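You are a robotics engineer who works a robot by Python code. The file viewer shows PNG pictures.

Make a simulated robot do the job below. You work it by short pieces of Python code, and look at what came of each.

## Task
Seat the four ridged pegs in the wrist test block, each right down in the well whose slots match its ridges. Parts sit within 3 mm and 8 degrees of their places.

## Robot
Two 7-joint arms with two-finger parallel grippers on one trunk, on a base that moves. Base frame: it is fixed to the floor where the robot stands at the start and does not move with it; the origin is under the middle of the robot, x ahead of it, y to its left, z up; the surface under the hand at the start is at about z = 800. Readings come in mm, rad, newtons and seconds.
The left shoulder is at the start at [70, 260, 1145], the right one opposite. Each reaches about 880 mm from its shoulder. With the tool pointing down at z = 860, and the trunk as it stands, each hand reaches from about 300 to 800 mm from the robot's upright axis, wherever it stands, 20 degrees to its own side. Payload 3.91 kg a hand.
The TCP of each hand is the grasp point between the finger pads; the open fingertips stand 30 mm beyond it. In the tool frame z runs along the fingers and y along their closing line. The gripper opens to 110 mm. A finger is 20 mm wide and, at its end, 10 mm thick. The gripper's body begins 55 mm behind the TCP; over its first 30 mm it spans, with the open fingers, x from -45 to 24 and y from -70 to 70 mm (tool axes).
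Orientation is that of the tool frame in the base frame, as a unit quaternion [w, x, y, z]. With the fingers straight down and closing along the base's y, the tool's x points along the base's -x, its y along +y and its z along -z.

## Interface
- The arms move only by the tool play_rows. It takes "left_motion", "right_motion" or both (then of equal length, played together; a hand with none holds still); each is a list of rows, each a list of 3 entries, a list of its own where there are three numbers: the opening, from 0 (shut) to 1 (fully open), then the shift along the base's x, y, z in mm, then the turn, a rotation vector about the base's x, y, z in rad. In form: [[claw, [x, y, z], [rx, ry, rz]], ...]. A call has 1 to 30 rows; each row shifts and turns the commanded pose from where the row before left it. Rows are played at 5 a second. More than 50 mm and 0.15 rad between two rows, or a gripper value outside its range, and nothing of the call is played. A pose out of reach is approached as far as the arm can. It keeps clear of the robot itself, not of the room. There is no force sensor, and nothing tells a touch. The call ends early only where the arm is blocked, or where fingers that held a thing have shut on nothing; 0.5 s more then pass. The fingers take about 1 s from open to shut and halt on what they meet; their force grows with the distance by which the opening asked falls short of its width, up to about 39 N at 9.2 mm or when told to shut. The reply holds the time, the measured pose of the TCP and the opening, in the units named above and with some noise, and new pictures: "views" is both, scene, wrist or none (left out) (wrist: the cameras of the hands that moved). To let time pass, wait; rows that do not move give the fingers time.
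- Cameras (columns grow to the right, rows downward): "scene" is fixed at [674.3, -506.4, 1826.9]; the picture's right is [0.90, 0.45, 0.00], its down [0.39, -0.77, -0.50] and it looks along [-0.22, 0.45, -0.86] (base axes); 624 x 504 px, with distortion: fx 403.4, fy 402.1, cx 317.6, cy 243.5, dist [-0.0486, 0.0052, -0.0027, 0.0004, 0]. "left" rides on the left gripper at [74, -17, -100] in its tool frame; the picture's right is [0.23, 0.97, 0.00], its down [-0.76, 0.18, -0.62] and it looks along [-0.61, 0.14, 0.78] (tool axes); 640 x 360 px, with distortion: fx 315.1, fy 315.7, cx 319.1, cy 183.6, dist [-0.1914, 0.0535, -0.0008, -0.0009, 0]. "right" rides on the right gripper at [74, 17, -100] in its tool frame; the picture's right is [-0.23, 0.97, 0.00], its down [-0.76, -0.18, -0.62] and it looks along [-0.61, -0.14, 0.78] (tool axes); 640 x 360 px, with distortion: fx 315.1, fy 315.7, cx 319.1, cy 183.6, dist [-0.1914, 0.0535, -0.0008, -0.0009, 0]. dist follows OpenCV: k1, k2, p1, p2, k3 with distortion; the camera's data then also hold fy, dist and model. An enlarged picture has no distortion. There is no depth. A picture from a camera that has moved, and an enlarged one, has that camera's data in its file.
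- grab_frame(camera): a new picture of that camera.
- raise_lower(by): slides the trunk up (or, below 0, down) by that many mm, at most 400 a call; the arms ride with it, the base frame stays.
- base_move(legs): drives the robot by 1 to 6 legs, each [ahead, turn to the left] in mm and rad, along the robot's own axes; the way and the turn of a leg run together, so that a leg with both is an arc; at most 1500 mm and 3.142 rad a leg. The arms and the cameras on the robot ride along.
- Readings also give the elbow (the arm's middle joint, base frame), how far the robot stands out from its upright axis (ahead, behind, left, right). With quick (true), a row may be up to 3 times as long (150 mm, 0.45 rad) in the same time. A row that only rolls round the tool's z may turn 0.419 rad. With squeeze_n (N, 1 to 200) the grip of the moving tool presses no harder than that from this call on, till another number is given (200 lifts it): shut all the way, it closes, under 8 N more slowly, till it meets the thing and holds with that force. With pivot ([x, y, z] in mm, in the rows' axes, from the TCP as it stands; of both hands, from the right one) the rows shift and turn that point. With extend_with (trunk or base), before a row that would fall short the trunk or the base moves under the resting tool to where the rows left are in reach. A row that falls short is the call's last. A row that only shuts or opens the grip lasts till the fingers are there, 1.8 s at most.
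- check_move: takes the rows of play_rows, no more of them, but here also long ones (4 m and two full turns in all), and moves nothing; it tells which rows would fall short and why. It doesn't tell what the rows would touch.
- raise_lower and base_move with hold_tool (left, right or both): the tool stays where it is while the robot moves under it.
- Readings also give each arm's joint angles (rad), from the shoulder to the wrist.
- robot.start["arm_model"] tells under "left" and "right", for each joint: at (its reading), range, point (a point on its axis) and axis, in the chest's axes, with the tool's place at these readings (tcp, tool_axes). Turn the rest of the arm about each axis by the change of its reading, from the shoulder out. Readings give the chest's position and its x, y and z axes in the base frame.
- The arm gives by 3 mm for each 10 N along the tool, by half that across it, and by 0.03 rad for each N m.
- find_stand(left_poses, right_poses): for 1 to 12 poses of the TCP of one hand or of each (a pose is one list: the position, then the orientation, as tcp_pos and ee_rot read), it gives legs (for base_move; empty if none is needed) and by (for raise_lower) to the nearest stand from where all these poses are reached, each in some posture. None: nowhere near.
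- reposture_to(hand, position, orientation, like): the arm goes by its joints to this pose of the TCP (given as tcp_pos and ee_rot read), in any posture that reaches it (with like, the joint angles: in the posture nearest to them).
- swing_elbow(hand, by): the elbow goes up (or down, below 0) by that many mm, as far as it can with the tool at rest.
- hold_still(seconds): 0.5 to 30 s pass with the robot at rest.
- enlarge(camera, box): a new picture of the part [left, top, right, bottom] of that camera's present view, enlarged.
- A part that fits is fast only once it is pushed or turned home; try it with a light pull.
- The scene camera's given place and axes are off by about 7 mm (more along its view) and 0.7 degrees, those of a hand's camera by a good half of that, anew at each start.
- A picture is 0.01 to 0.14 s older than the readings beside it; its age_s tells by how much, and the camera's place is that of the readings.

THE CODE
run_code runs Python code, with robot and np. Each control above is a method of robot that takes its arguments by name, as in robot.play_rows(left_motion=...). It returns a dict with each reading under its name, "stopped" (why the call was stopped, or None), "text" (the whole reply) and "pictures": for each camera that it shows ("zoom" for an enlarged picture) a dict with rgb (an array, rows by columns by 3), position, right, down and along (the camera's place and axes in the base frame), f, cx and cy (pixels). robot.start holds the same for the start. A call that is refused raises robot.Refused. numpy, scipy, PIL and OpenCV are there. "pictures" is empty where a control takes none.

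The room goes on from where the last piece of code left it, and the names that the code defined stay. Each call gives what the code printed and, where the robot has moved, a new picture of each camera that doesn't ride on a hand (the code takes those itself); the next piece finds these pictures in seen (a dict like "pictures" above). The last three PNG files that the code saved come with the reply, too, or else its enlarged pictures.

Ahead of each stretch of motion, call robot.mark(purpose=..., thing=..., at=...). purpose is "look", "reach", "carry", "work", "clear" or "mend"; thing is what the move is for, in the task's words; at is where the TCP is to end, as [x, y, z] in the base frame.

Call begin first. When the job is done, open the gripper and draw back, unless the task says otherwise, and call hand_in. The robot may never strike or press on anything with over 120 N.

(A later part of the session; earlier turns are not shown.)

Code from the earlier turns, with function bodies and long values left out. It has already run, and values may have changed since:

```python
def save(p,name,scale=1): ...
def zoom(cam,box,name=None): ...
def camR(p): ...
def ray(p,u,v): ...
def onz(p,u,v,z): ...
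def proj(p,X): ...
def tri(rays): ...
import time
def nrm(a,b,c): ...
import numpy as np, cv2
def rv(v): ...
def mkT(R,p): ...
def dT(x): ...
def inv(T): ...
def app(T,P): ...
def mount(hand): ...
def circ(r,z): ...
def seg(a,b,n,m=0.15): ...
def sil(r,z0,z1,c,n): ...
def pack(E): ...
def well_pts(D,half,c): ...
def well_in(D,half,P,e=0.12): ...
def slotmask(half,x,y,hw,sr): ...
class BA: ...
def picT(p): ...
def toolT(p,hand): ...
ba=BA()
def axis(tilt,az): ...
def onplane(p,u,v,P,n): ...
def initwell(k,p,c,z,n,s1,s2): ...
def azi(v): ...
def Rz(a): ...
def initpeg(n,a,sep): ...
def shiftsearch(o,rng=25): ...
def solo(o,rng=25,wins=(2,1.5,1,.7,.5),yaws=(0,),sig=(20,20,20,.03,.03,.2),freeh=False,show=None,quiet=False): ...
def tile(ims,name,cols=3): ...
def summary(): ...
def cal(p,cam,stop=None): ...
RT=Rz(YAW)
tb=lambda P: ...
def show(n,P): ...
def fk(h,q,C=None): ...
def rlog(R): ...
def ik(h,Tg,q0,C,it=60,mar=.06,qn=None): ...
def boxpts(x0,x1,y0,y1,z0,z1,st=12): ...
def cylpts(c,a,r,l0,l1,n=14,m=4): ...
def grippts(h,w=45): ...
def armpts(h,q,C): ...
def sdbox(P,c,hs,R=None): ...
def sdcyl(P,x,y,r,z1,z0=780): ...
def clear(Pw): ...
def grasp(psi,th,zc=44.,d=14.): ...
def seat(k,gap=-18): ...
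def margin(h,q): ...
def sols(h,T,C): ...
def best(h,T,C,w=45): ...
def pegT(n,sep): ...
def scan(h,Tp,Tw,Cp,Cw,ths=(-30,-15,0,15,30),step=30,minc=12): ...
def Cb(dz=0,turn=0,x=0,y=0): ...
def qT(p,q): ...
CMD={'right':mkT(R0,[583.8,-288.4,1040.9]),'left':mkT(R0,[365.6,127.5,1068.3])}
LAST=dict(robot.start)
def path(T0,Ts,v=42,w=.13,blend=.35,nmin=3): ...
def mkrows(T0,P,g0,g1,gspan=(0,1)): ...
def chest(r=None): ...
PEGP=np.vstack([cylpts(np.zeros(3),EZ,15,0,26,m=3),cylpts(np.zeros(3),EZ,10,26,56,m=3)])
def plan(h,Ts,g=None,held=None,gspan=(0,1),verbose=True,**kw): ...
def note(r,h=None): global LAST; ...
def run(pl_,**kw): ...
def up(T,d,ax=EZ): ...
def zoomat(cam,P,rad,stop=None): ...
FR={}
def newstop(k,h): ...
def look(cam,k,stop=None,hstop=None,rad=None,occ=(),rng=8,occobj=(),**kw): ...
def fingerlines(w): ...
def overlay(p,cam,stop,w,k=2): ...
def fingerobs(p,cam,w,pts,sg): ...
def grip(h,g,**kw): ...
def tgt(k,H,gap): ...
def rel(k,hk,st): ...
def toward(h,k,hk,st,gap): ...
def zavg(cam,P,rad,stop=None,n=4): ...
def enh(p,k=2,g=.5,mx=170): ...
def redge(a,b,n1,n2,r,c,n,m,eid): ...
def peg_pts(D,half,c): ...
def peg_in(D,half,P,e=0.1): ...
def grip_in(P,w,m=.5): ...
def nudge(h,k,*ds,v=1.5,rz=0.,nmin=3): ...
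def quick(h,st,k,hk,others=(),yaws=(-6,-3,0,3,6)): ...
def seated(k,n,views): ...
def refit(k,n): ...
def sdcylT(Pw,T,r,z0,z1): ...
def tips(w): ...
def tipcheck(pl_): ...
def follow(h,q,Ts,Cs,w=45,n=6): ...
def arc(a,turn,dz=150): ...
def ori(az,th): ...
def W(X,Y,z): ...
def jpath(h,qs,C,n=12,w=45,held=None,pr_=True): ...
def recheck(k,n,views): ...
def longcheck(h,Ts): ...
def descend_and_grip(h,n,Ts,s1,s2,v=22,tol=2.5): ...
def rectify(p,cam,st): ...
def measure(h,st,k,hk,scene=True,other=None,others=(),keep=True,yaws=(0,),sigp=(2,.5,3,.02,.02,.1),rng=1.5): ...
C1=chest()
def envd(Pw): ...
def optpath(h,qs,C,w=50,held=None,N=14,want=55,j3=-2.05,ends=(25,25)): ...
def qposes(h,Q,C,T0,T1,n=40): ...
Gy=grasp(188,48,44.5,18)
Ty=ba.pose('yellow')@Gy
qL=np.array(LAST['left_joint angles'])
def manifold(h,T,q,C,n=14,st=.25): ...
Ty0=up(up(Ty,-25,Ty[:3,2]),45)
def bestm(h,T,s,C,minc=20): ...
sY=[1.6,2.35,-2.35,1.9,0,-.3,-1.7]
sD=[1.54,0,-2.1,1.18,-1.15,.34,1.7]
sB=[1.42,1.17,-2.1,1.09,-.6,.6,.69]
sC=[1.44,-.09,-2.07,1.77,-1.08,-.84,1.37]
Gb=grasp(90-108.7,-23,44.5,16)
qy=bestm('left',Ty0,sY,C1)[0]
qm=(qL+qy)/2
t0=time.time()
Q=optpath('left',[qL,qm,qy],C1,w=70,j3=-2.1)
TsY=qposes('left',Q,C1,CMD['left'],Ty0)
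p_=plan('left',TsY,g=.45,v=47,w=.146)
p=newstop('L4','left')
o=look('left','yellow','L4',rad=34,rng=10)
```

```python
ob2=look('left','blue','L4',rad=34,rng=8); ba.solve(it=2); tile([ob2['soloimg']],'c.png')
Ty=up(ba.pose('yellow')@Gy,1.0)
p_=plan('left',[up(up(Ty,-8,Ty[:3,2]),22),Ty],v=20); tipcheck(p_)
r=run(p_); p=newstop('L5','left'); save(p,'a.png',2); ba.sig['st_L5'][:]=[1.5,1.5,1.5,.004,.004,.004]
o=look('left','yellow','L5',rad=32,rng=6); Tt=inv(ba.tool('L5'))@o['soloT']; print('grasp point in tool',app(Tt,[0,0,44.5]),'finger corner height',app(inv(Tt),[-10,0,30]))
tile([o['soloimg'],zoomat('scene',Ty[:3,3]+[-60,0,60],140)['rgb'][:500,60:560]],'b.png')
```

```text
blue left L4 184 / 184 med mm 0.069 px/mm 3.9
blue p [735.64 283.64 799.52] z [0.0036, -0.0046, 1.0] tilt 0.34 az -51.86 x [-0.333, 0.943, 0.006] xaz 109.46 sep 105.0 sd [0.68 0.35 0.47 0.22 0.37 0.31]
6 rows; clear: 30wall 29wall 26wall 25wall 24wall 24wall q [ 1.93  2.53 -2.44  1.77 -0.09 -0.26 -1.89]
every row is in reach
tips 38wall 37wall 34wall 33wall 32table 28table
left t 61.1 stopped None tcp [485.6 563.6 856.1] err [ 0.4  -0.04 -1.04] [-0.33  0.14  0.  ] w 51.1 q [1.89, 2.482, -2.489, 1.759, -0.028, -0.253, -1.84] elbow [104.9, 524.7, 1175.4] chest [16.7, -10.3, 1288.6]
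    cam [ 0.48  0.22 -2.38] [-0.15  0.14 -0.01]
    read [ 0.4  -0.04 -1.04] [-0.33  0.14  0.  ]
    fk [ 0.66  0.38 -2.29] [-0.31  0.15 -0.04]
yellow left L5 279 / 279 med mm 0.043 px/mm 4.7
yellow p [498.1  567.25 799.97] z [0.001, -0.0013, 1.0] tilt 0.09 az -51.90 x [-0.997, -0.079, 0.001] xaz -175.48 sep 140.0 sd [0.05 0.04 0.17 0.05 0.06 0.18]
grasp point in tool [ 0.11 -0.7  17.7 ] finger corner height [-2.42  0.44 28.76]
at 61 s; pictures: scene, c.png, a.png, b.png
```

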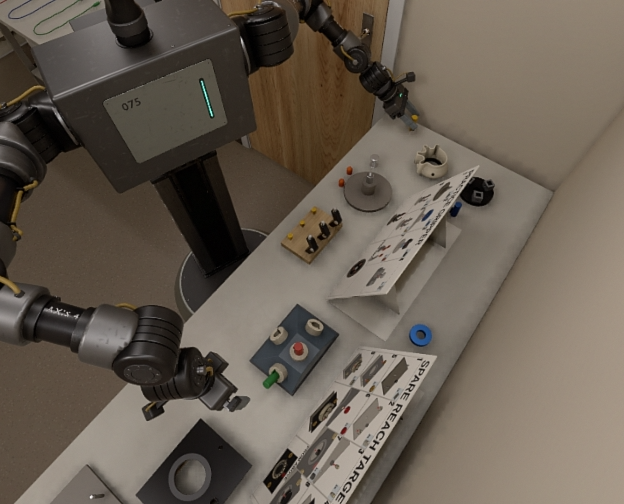

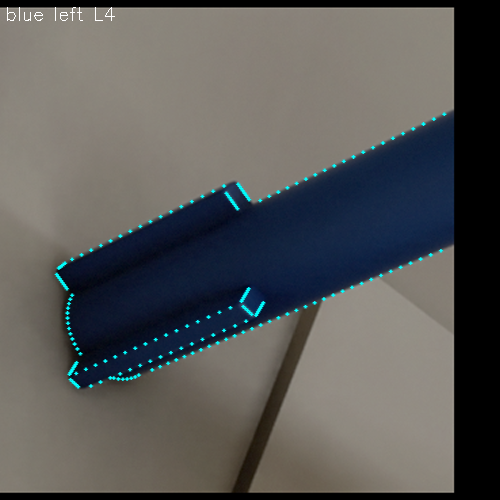

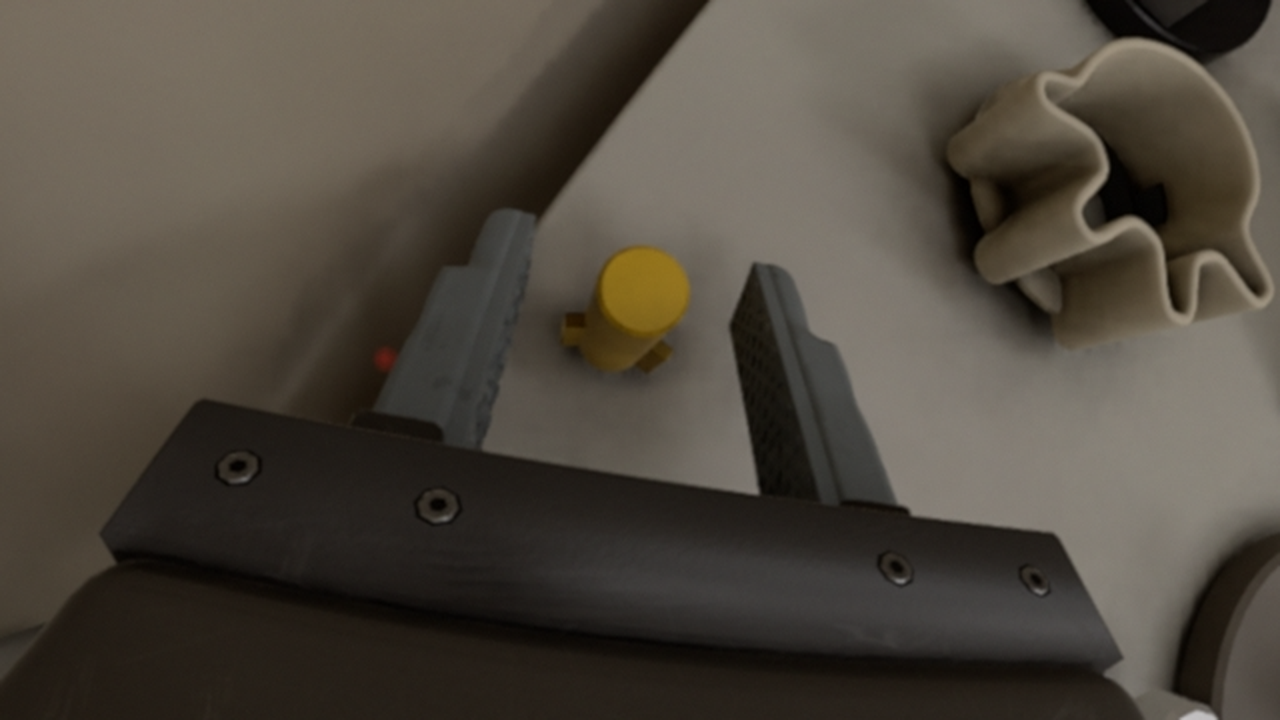

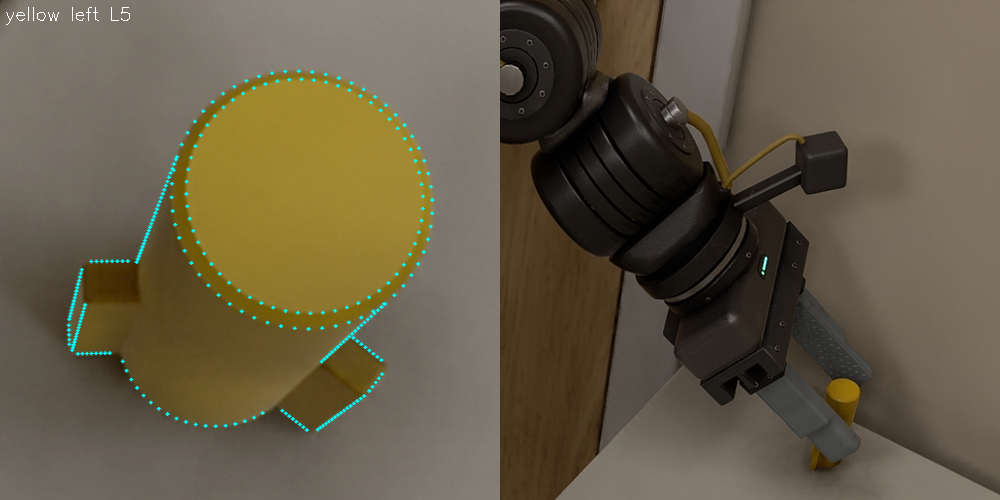

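```python
grip('left',0); p=newstop('L6','left'); save(p,'a.png',2)
ba.newobj('yellowH','peg',Tt,hk='yellow',held=True,sig=(5,5,5,.1,.1,.2))
o=look('left','yellowH','L6',rad=28,rng=3,yaws=(-6,-3,0,3,6)); ba.obj['yellowH']['T']=o['soloT']; ba.obs.pop(); tile([o['soloimg']],'b.png')
H=ba.pose('yellowH'); S=inv(Tt)@H; print('shift on closing',S[:3,3],np.degrees(rlog(S[:3,:3])))
C1=chest(); Td=tgt('D',H,3); 
for d in ((0,0,0),(-10,0,15),(-25,0,25),(-40,5,35)):
    T=up(tgt('D',H,9),1,RT@np.array(d,float)); print(d,clear(app(T,grippts('left',20))),clear(app(T@H,PEGP)))
Td1=up(tgt('D',H,9),1,RT@np.array([-30,0,28.])); Tl=up(CMD['left'],1,RT@np.array([-4,-4,30.]))
q0=ik('left',Tl,LAST['left_joint angles'],C1,mar=.02); q1=bestm('left',Td1,sD,C1)[0]; qm=(q0+q1)/2; qm[3]=2.3; qm[0]=2.0; qm[4]=-1.1
Q=optpath('left',[q0,qm,q1],C1,w=20,held=H,j3=-2.15,ends=(22,25),want=60)
TsD=[Tl]+qposes('left',Q,C1,Tl,Td1)+[tgt('D',H,9),Td]
p_=plan('left',TsD,held=H,v=42); tipcheck(p_)
```

```text
left t 62.1 stopped None tcp [485.7 563.8 856.6] err [ 0.5   0.16 -0.54] [-0.33  0.14  0.  ] w 18.3 q [1.888, 2.482, -2.487, 1.761, -0.03, -0.255, -1.838] elbow [104.4, 525.1, 1177.4] chest [16.8, -10.3, 1288.6]
    cam [ 0.61  0.41 -1.9 ] [-0.16  0.17  0.01]
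    read [ 0.5   0.16 -0.54] [-0.33  0.14  0.  ]
    fk [ 0.48  0.47 -1.8 ] [-0.31  0.23  0.02]
yellowH left L6 183 / 183 med mm 0.038 px/mm 5.3
yellowH p [-32.73  -0.69  47.31] z [0.7411, 0.0046, -0.6714] tilt 132.18 az 0.36 x [-0.664, -0.142, -0.734] xaz -167.91 sep 140.0 sd [0.09 0.08 0.18 0.09 0.09 0.41]
shift on closing [0.05 0.24 0.29] [ 0.01  0.03 -0.15]
(0, 0, 0) (np.float64(24.99232578449106), 's1') (np.float64(9.0), 'wellD')
(-10, 0, 15) (np.float64(25.79113895690089), 's1') (np.float64(20.50685417982595), 'wellD')
(-25, 0, 25) (np.float64(35.2418163054336), 's1') (np.float64(28.188322925636385), 'wellD')
(-40, 5, 35) (np.float64(47.35121320164764), 's1') (np.float64(39.96232090102427), 'wellD')
[ 1.8   2.49 -2.41  1.86 -0.05 -0.29 -1.8 ] [366. 641. 887.] z [ 0.68  0.3  -0.67] camaz 13 29 table
[ 1.67  2.42 -2.31  2.05 -0.21 -0.36 -1.47] [381. 580. 916.] z [ 0.64  0.17 -0.75] camaz 23 55 table
[ 1.57  2.32 -2.19  2.2  -0.36 -0.41 -1.13] [399. 521. 943.] z [ 0.59  0.06 -0.8 ] camaz 28 45 beige
[ 1.51  2.18 -2.06  2.3  -0.5  -0.45 -0.79] [428. 467. 963.] z [ 0.55 -0.03 -0.83] camaz 31 55 beige
[ 1.5   2.01 -1.96  2.33 -0.65 -0.47 -0.48] [465. 424. 974.] z [ 0.52 -0.08 -0.85] camaz 34 54 frame
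[ 1.55  1.85 -1.92  2.33 -0.8  -0.47 -0.19] [497. 382. 979.] z [ 0.48 -0.13 -0.87] camaz 37 57 disc
[ 1.61  1.68 -1.93  2.33 -0.93 -0.45  0.07] [511. 338. 978.] z [ 0.41 -0.16 -0.9 ] camaz 38 61 disc
[ 1.66  1.51 -1.96  2.34 -1.02 -0.43  0.32] [516. 293. 975.] z [ 0.33 -0.17 -0.93] camaz 38 60 s1b
[ 1.7   1.32 -2.    2.34 -1.09 -0.38  0.56] [516. 247. 974.] z [ 0.24 -0.17 -0.96] camaz 39 59 s1b
[ 1.72  1.12 -2.02  2.32 -1.12 -0.33  0.8 ] [516. 200. 975.] z [ 0.17 -0.15 -0.97] camaz 41 60 s1b
[ 1.74  0.93 -2.04  2.28 -1.14 -0.26  1.03] [515. 151. 977.] z [ 0.11 -0.12 -0.99] camaz 45 59 s1b
[ 1.75  0.74 -2.05  2.2  -1.15 -0.17  1.23] [515. 103. 977.] z [ 0.06 -0.07 -1.  ] camaz 50 59 stand
[ 1.75  0.56 -2.05  2.08 -1.14 -0.07  1.41] [516.  54. 973.] z [ 0.01 -0.02 -1.  ] camaz 56 58 s1b
[ 1.73  0.39 -2.06  1.91 -1.14  0.04  1.57] [521.   5. 964.] z [-0.03  0.03 -1.  ] camaz 64 50 s1b
[ 1.71  0.22 -2.08  1.7  -1.15  0.17  1.71] [526. -44. 954.] z [-0.07  0.09 -0.99] camaz 74 41 s1
[ 1.69  0.06 -2.11  1.47 -1.16  0.29  1.85] [531. -92. 945.] z [-0.1   0.13 -0.99] camaz 85 31 wellD
24 rows; clear: 12table 33table 48table 52beige 43beige 48beige 58frame 55frame 55frame 59disc 60s1 59s1b 59s1b 60s1b 59s1b 59stand 55s1b 45s1b 41s1b 36s1 34s1 23wellD 11wellD 3wellD q [ 1.47  0.07 -1.84  1.18 -1.42  0.1   1.57]
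every row is in reach
tips 40table 59wall 66beige 56beige 60beige 64beige 69beige 78beige 80s1 66s1 58s1 56s1 57s1 58s1 59s1 59s1 58s1 53s1 47s1 42s1 43s1 41s1 35s1 31wellD
at 62 s; pictures: scene, a.png, b.png
```

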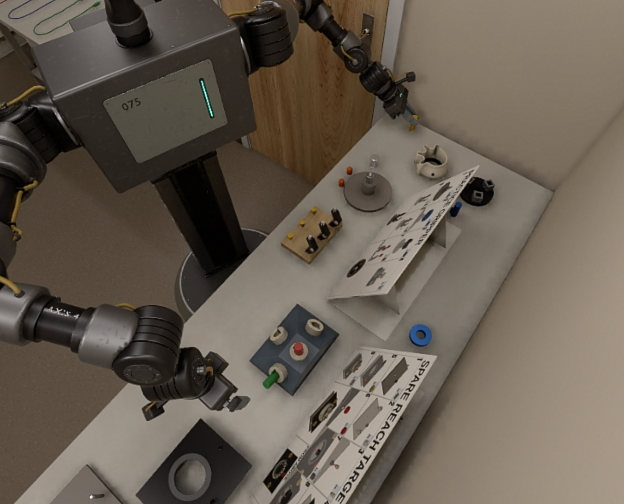

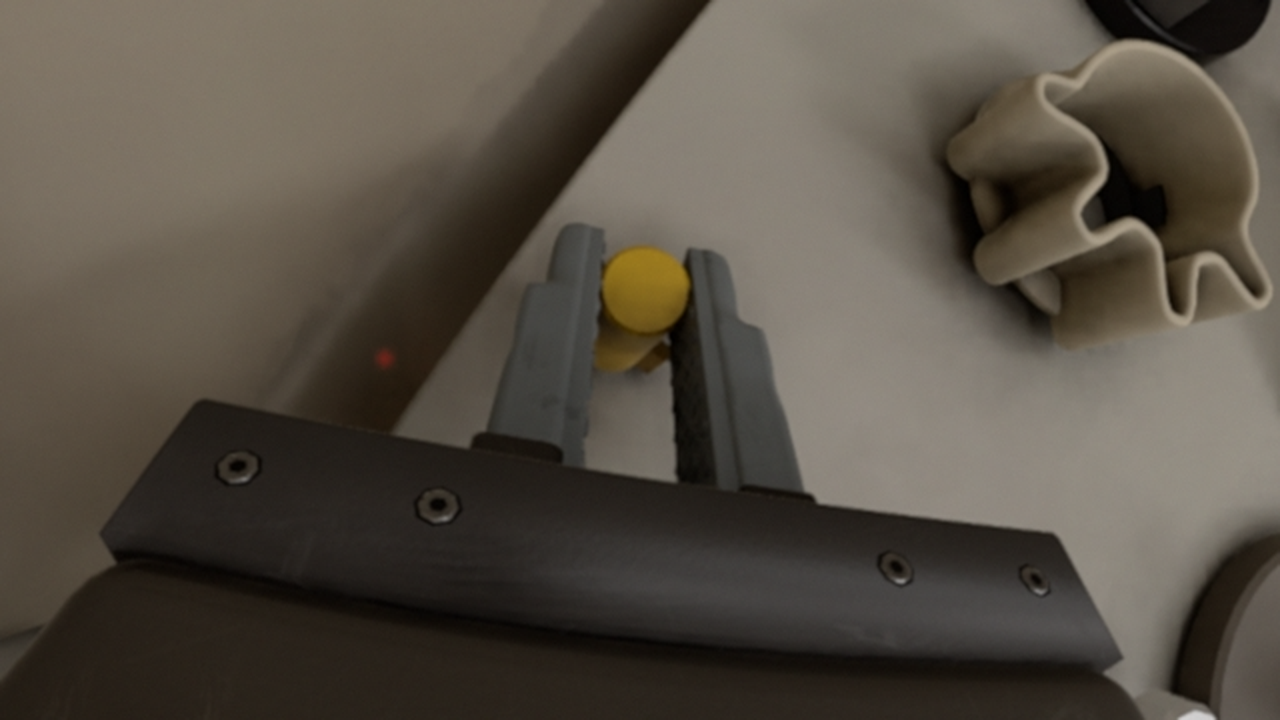

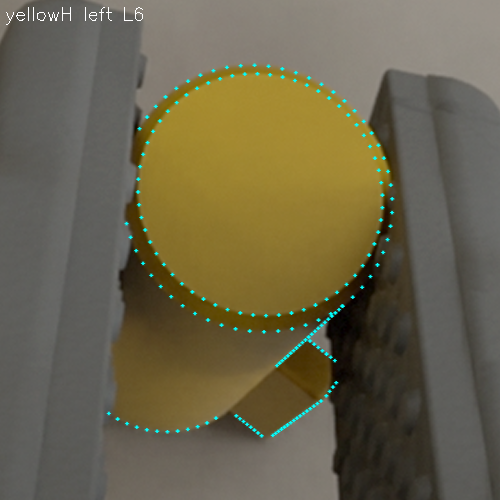

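```python
TsD=[Tl]+qposes('left',Q,C1,Tl,Td1)+[tgt('D',H,11),tgt('D',H,4)]
p_=plan('left',TsD,held=H,v=36)
robot.mark(purpose='carry',thing='yellow ridged peg',at=tgt('D',H,-18)[:3,3].tolist())
r=run(p_)
M=measure('left','L7','D','yellowH',scene=True,other='right',others=['redS']); save(FR['L7'],'a.png',2)
```

```text
27 rows; clear: 10table 31table 44table 58table 47beige 43beige 50beige 58frame 55frame 54frame 57disc 62s1 60s1 59s1b 59s1b 60s1b 59s1b 59s1b 59stand 52s1b 43s1b 41s1 35s1 35s1 21wellD 12wellD 4wellD q [ 1.48  0.07 -1.85  1.19 -1.42  0.1   1.57]
every row is in reach
left t 68.0 stopped None tcp [ 533.3 -198.4  910.6] err [ 0.35  0.36 -2.37] [ 0.11 -0.14 -0.04] w 18.3 q [1.576, 0.042, -2.077, 1.255, -1.22, 0.257, 1.669] elbow [527.1, -22.9, 1277.5] chest [16.5, -11.5, 1290.1]
own camera: peg in well: pos [-1.05  1.29  4.29] rot deg [ 0.21 -0.03 -0.31]
all cameras: peg in well: pos [-1.31  1.45  2.93] rot deg [ 0.07  0.02 -0.5 ]
slip [0.17 0.13 0.11] [ 0.18 -0.11 -0.36]
D left L7 60 / 60 med mm 0.042 px/mm 7.4
tL7 left L7 182 / 183 med mm 0.034 px/mm 5.2
D right L7o 113 / 118 med mm 0.042 px/mm 6.0
tL7 right L7o 128 / 128 med mm 0.071 px/mm 5.2
tL7 scene None 50 / 50 med mm 0.050 px/mm 5.9
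tool-cmd in well axes [-1.35  1.4  -1.21] [-0.11  0.13 -0.14]
at 68 s; pictures: scene, b.png, a.png
```

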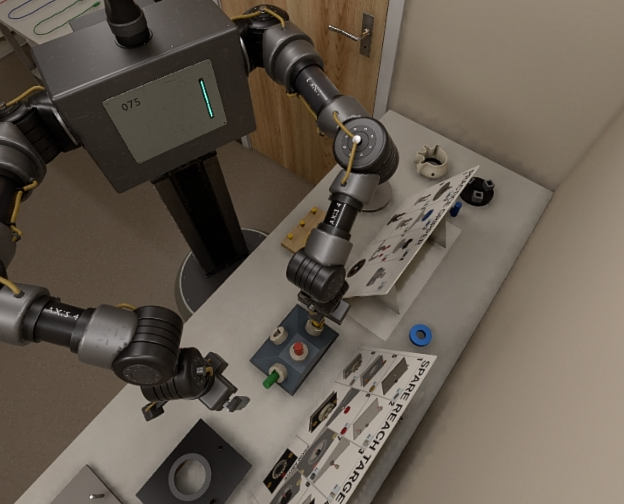

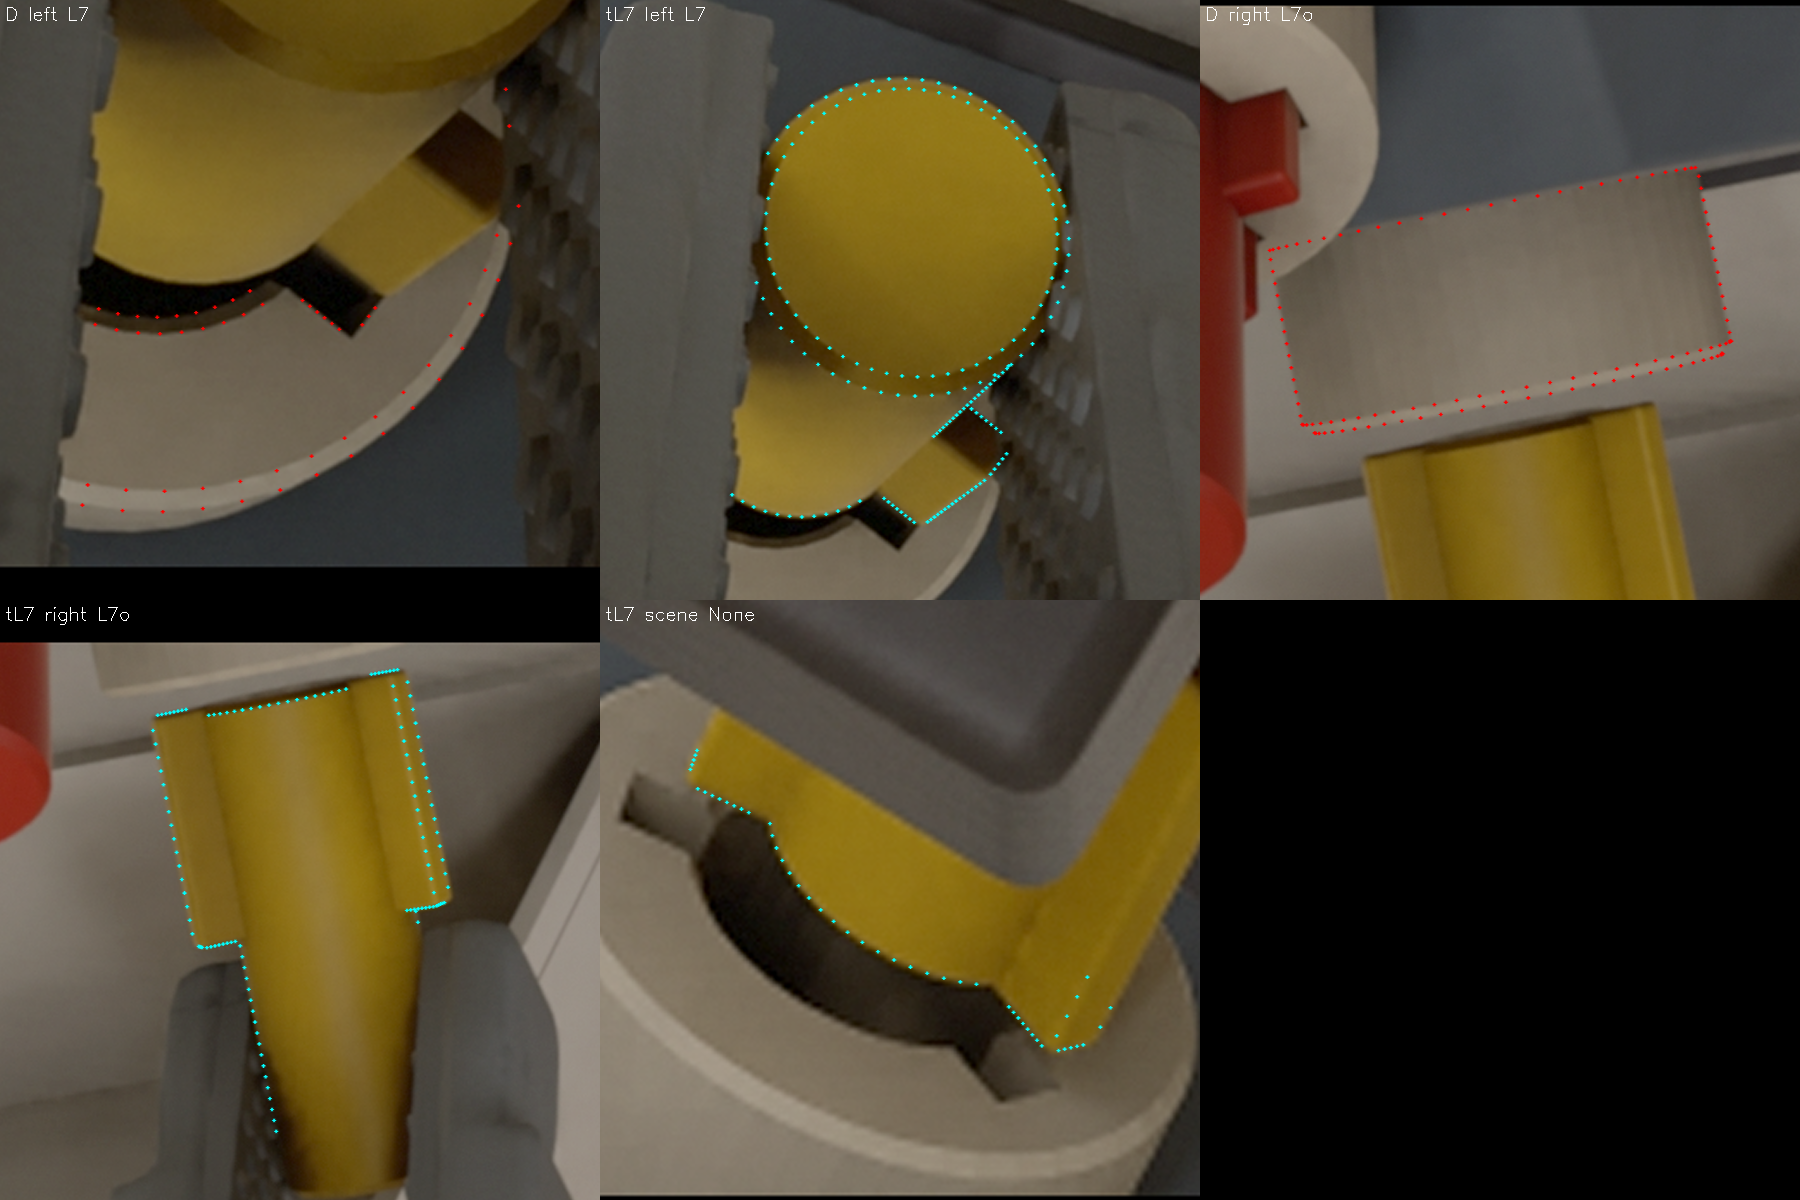

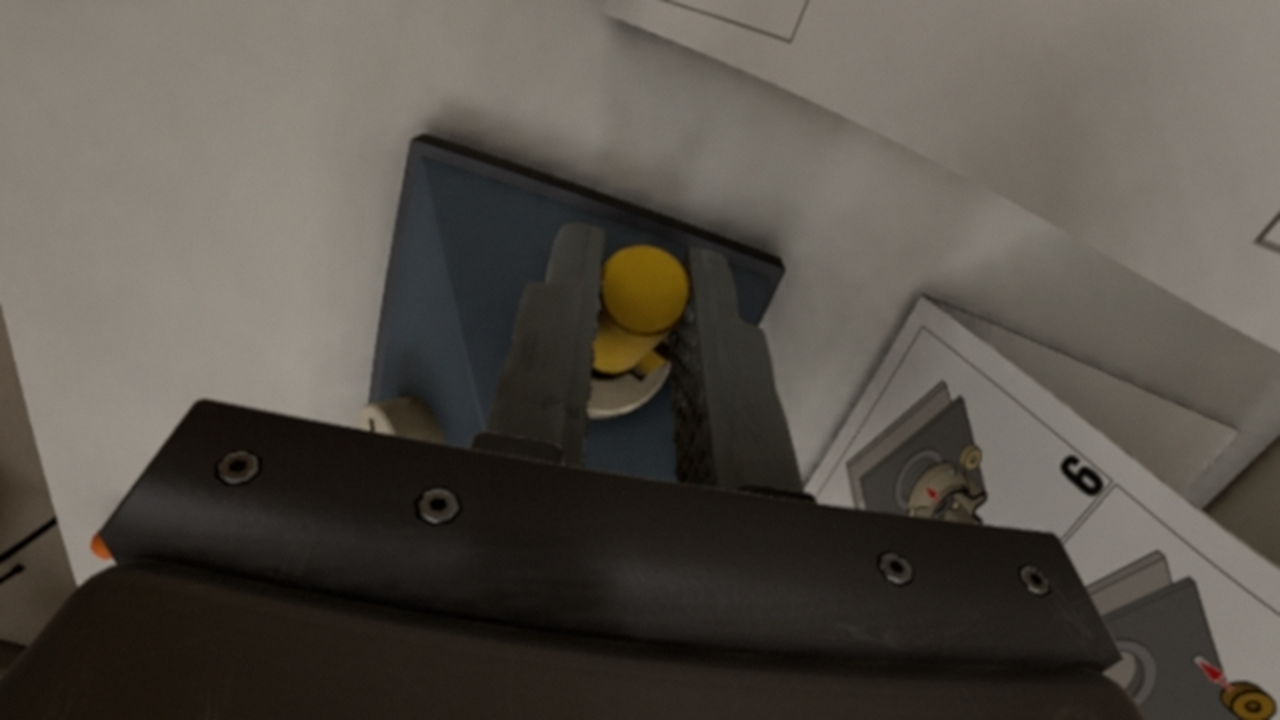

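```python
robot.mark(purpose='work',thing='yellow ridged peg into its well',at=tgt('D',H,-18)[:3,3].tolist())
r=nudge('left','D',(1.25,-1.38,-2.0),rz=.4,v=1.5)
M=measure('left','L8','D','yellowH',scene=True,other='right',others=['redS'])
```

```text
left t 69.3 stopped None tcp [ 533.8 -200.7  911.3] err [ 2.53  0.01 -0.93] [ 0.01 -0.18  0.16] w 18.3 q [1.573, 0.035, -2.073, 1.246, -1.223, 0.26, 1.676] elbow [528.4, -24.4, 1277.3] chest [16.7, -11.3, 1290.1]
own camera: peg in well: pos [0.89 0.81 2.05] rot deg [0.46 0.02 0.07]
all cameras: peg in well: pos [0.73 0.86 0.93] rot deg [ 0.33 -0.06  0.12]
slip [ 0.01 -0.02  0.04] [-0.02  0.01  0.06]
D left L8 61 / 61 med mm 0.025 px/mm 7.4
tL8 left L8 180 / 183 med mm 0.032 px/mm 5.2
D right L8o 114 / 118 med mm 0.048 px/mm 6.0
tL8 right L8o 131 / 133 med mm 0.071 px/mm 5.2
tL8 scene None 50 / 50 med mm 0.048 px/mm 5.9
tool-cmd in well axes [-0.66  1.98 -1.22] [0.17 0.05 0.02]
at 69 s; pictures: scene, b.png
```

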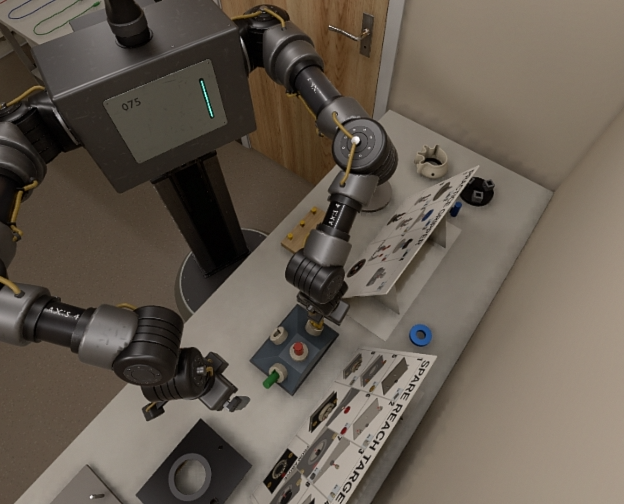

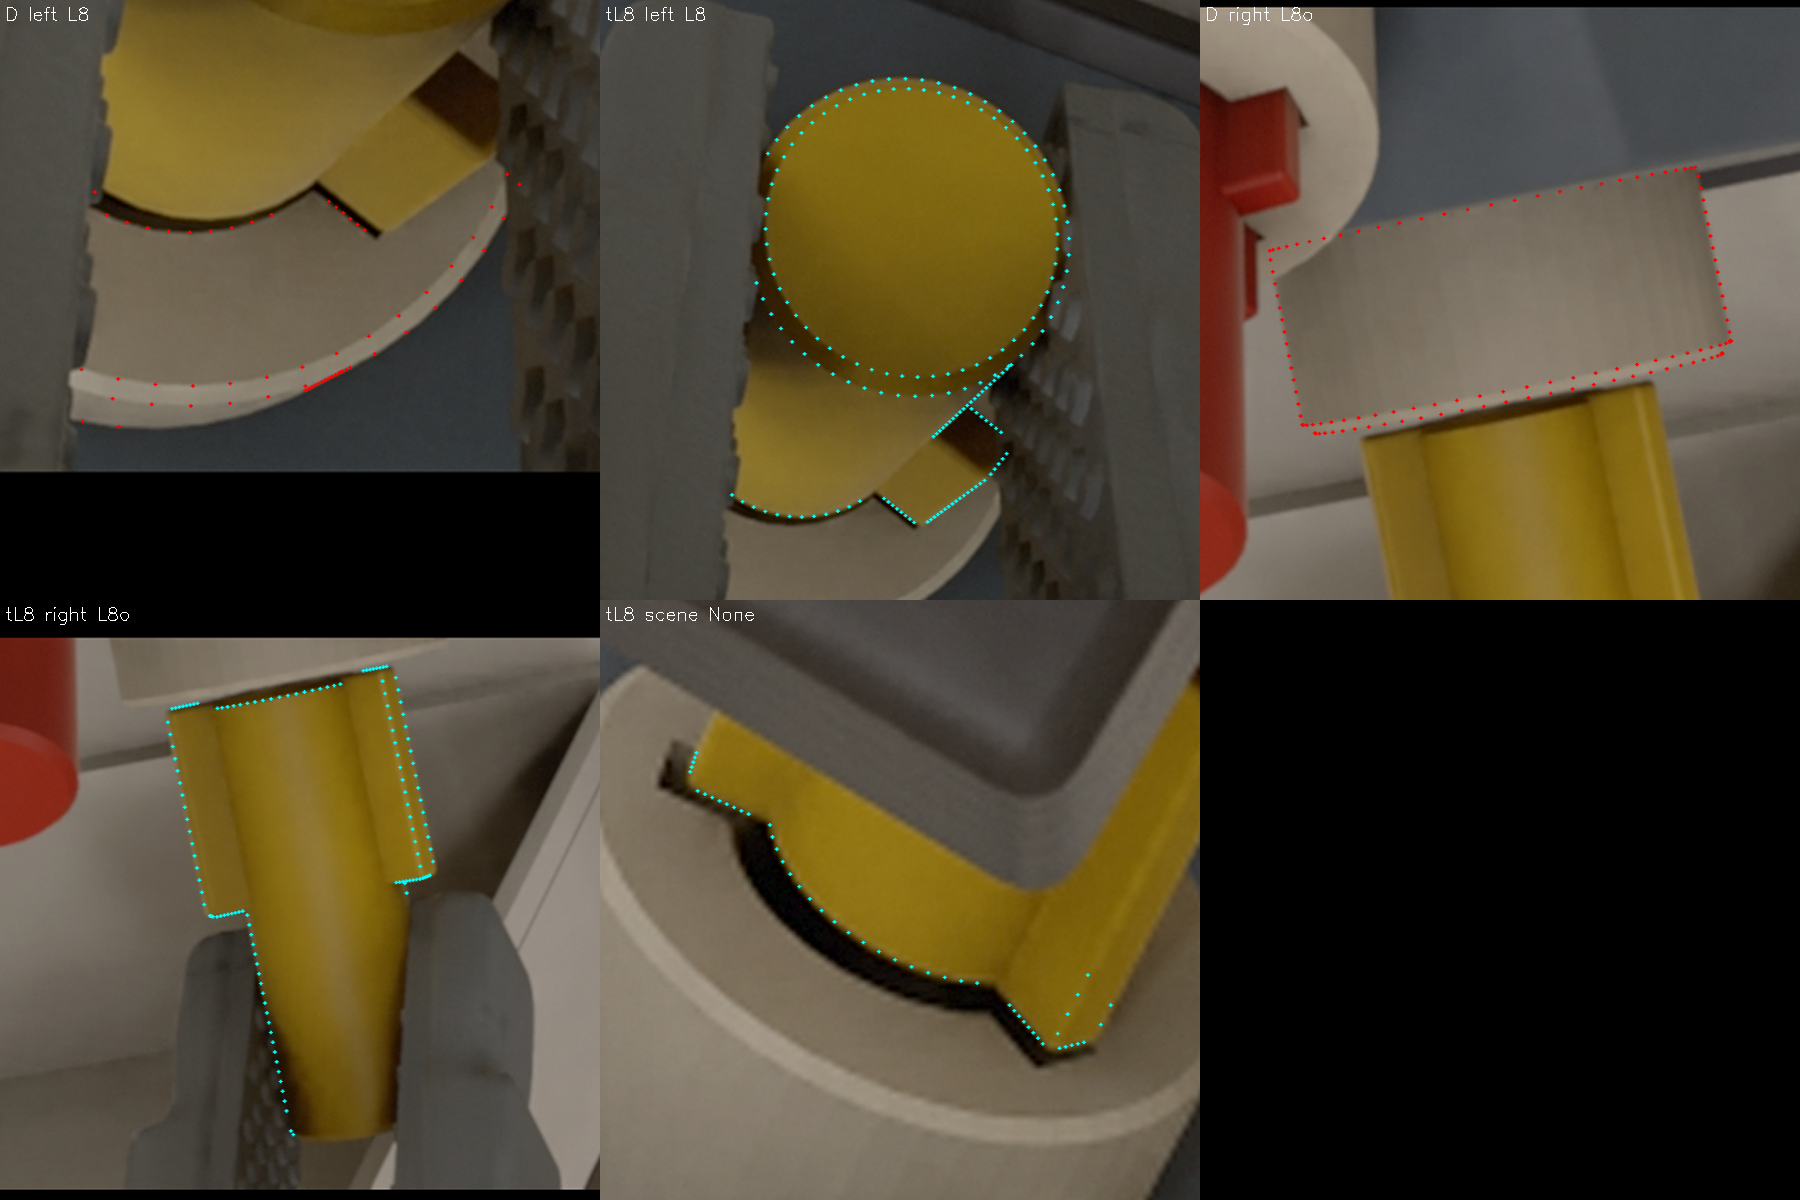

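```python
r=nudge('left','D',(-.6,-.8,-.5),v=1)
M=measure('left','L9','D','yellowH',scene=True,other='right',others=['redS'])
```

```text
left t 70.4 stopped None tcp [ 530.6 -201.2  910.3] err [ 0.09 -0.78 -1.16] [-0.08 -0.25  0.08] w 18.3 q [1.573, 0.037, -2.073, 1.251, -1.223, 0.257, 1.679] elbow [528.4, -24.4, 1277.3] chest [16.7, -11.3, 1290.1]
own camera: peg in well: pos [ 0.71 -0.27  1.69] rot deg [ 0.52 -0.03  0.1 ]
all cameras: peg in well: pos [ 0.57 -0.22  0.74] rot deg [ 0.32 -0.09 -0.  ]
slip [-0.03  0.04 -0.02] [0.04 0.02 0.08]
D left L9 55 / 55 med mm 0.025 px/mm 7.4
tL9 left L9 179 / 182 med mm 0.032 px/mm 5.2
D right L9o 114 / 118 med mm 0.055 px/mm 6.0
tL9 right L9o 119 / 120 med mm 0.101 px/mm 5.2
tL9 scene None 50 / 50 med mm 0.046 px/mm 5.9
tool-cmd in well axes [-0.22  1.66 -0.89] [ 0.11 -0.01 -0.19]
at 70 s; pictures: scene, b.png
```

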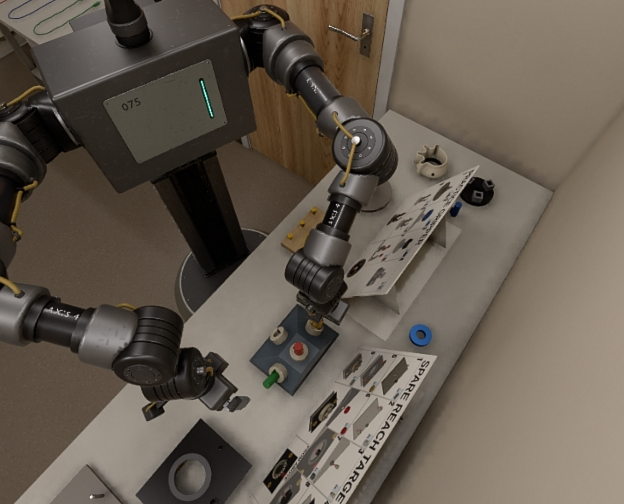

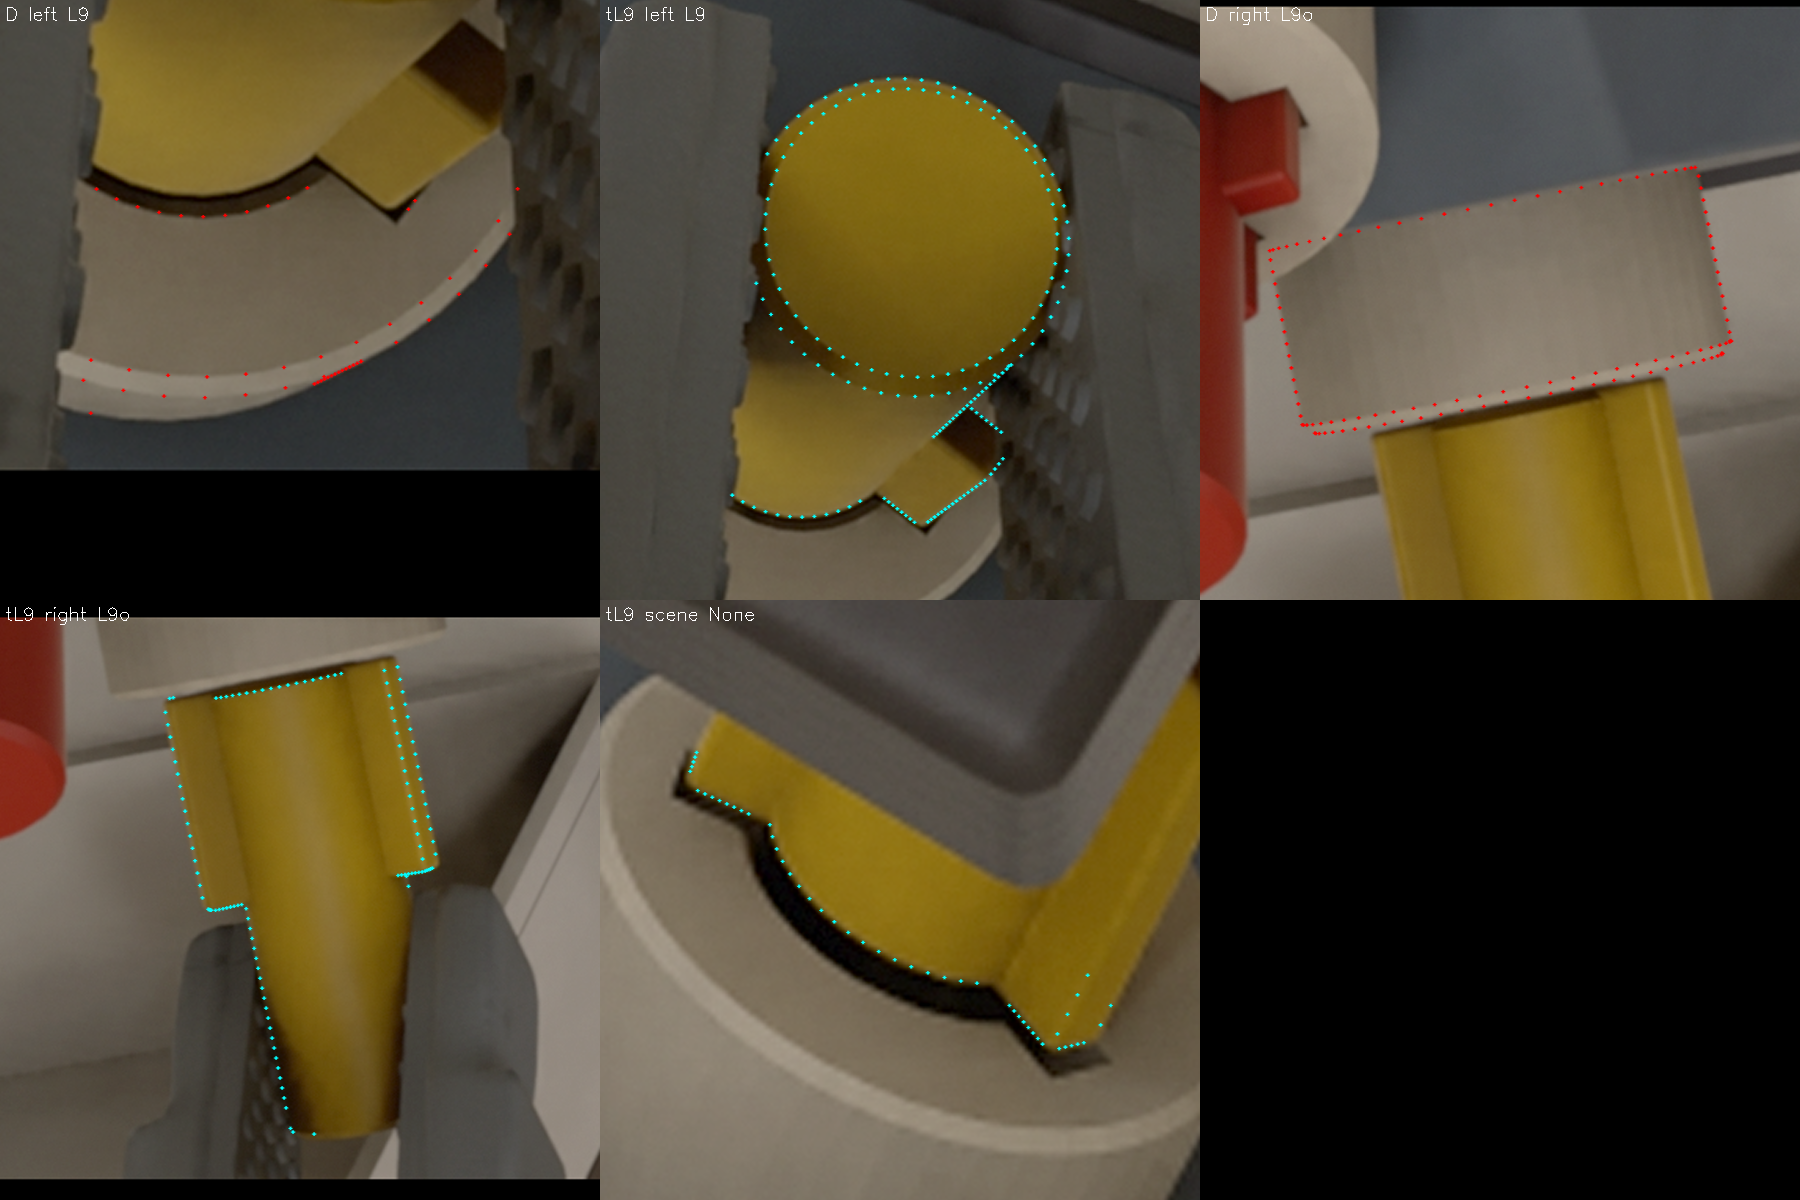

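```python
r=nudge('left','D',(-.65,.05,-.3),(-.75,.05,-2.7),v=.9)
M=measure('left','L10','D','yellowH',scene=True,other='right',others=['redS'],keep=False,yaws=(-6,-3,0,3,6))
```

```text
left t 71.8 stopped None tcp [ 530.5 -201.7  907.9] err [ 0.16 -0.13 -1.01] [ 0.08 -0.43  0.22] w 18.3 q [1.567, 0.031, -2.075, 1.243, -1.222, 0.255, 1.676] elbow [527.9, -27.1, 1272.2] chest [16.7, -11.4, 1290.1]
own camera: peg in well: pos [-0.21 -0.3  -0.74] rot deg [ 0.71  0.13 -0.25]
all cameras: peg in well: pos [-0.41 -0.29 -2.07] rot deg [ 0.4  -0.13 -0.83]
slip [ 0.    0.06 -0.03] [ 0.07 -0.01 -0.93]
D left L10 63 / 63 med mm 0.039 px/mm 7.4
tL10 left L10 173 / 176 med mm 0.036 px/mm 5.2
D right L10o 113 / 118 med mm 0.036 px/mm 6.0
tL10 right L10o 119 / 121 med mm 0.109 px/mm 5.2
tL10 scene None 11 / 11 med mm 0.109 px/mm 5.9
tool-cmd in well axes [-0.49  1.49 -0.97] [ 0.12 -0.04 -0.09]
at 72 s; pictures: scene, b.png
```

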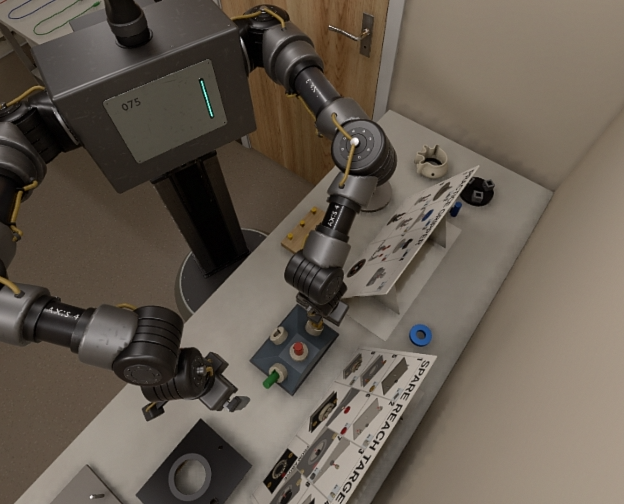

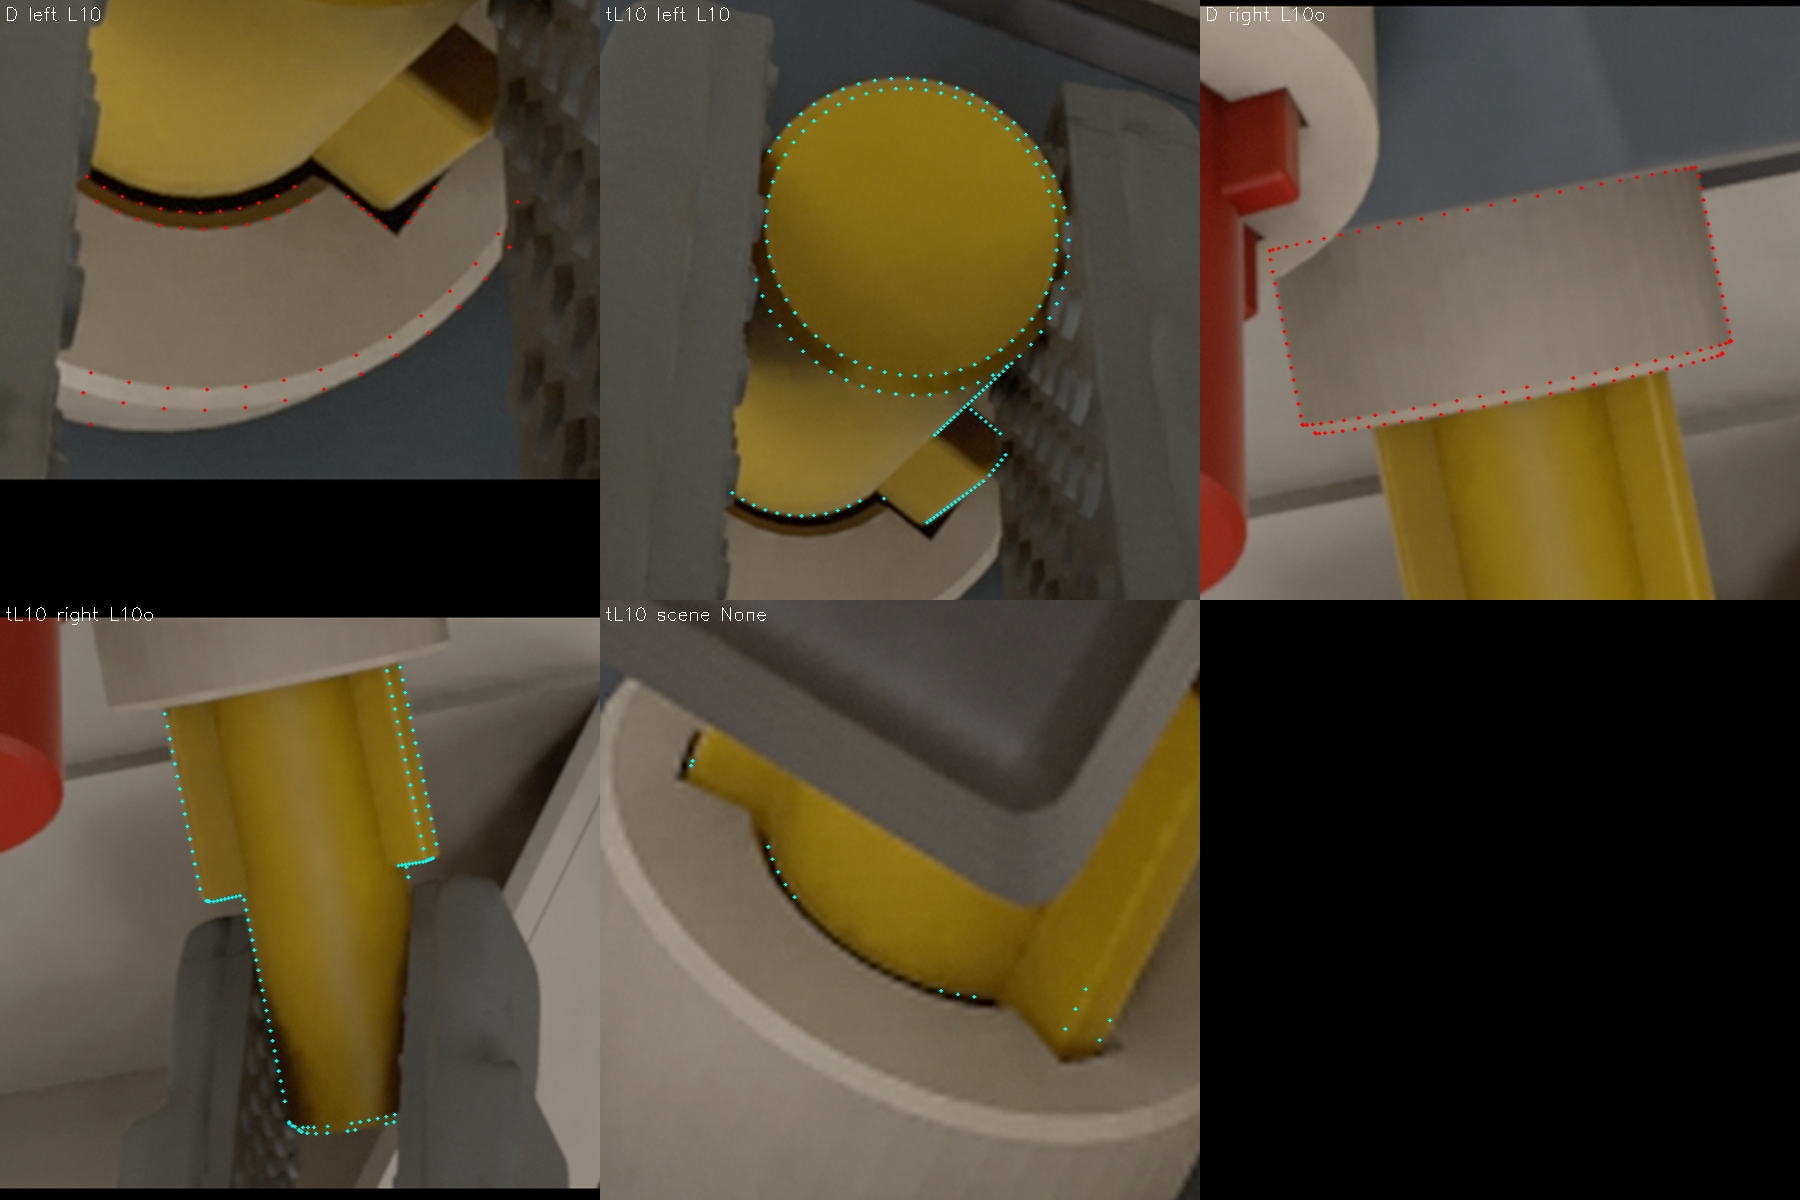

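```python
r=nudge('left','D',(.25,.2,-3),(.25,.2,-18.3),v=3)
M=measure('left','L11','D','yellowH',scene=False,other='right',others=['redS'],keep=False)
```

```text
left t 73.7 stopped None tcp [ 528.4 -211.   895.3] err [0.09 2.35 0.26] [ 0.08 -0.43  0.22] w 18.3 q [1.539, -0.01, -2.091, 1.166, -1.213, 0.269, 1.651] elbow [519.3, -37.2, 1263.9] chest [16.1, -10.6, 1290.2]
own camera: peg in well: pos [ -0.22  -0.12 -17.15] rot deg [ 0.65  0.09 -0.63]
all cameras: peg in well: pos [ -0.22  -0.14 -17.97] rot deg [ 0.44 -0.11 -1.29]
slip [ 0.16  0.1  -0.01] [ 0.13 -0.17 -1.48]
D left L11 77 / 78 med mm 0.034 px/mm 7.4
tL11 left L11 147 / 154 med mm 0.027 px/mm 5.2
D right L11o 112 / 118 med mm 0.048 px/mm 6.0
tL11 right L11o 94 / 96 med mm 0.057 px/mm 5.3
tool-cmd in well axes [-0.55  1.43  1.38] [0.11 0.13 0.  ]
at 74 s; pictures: scene, b.png
```

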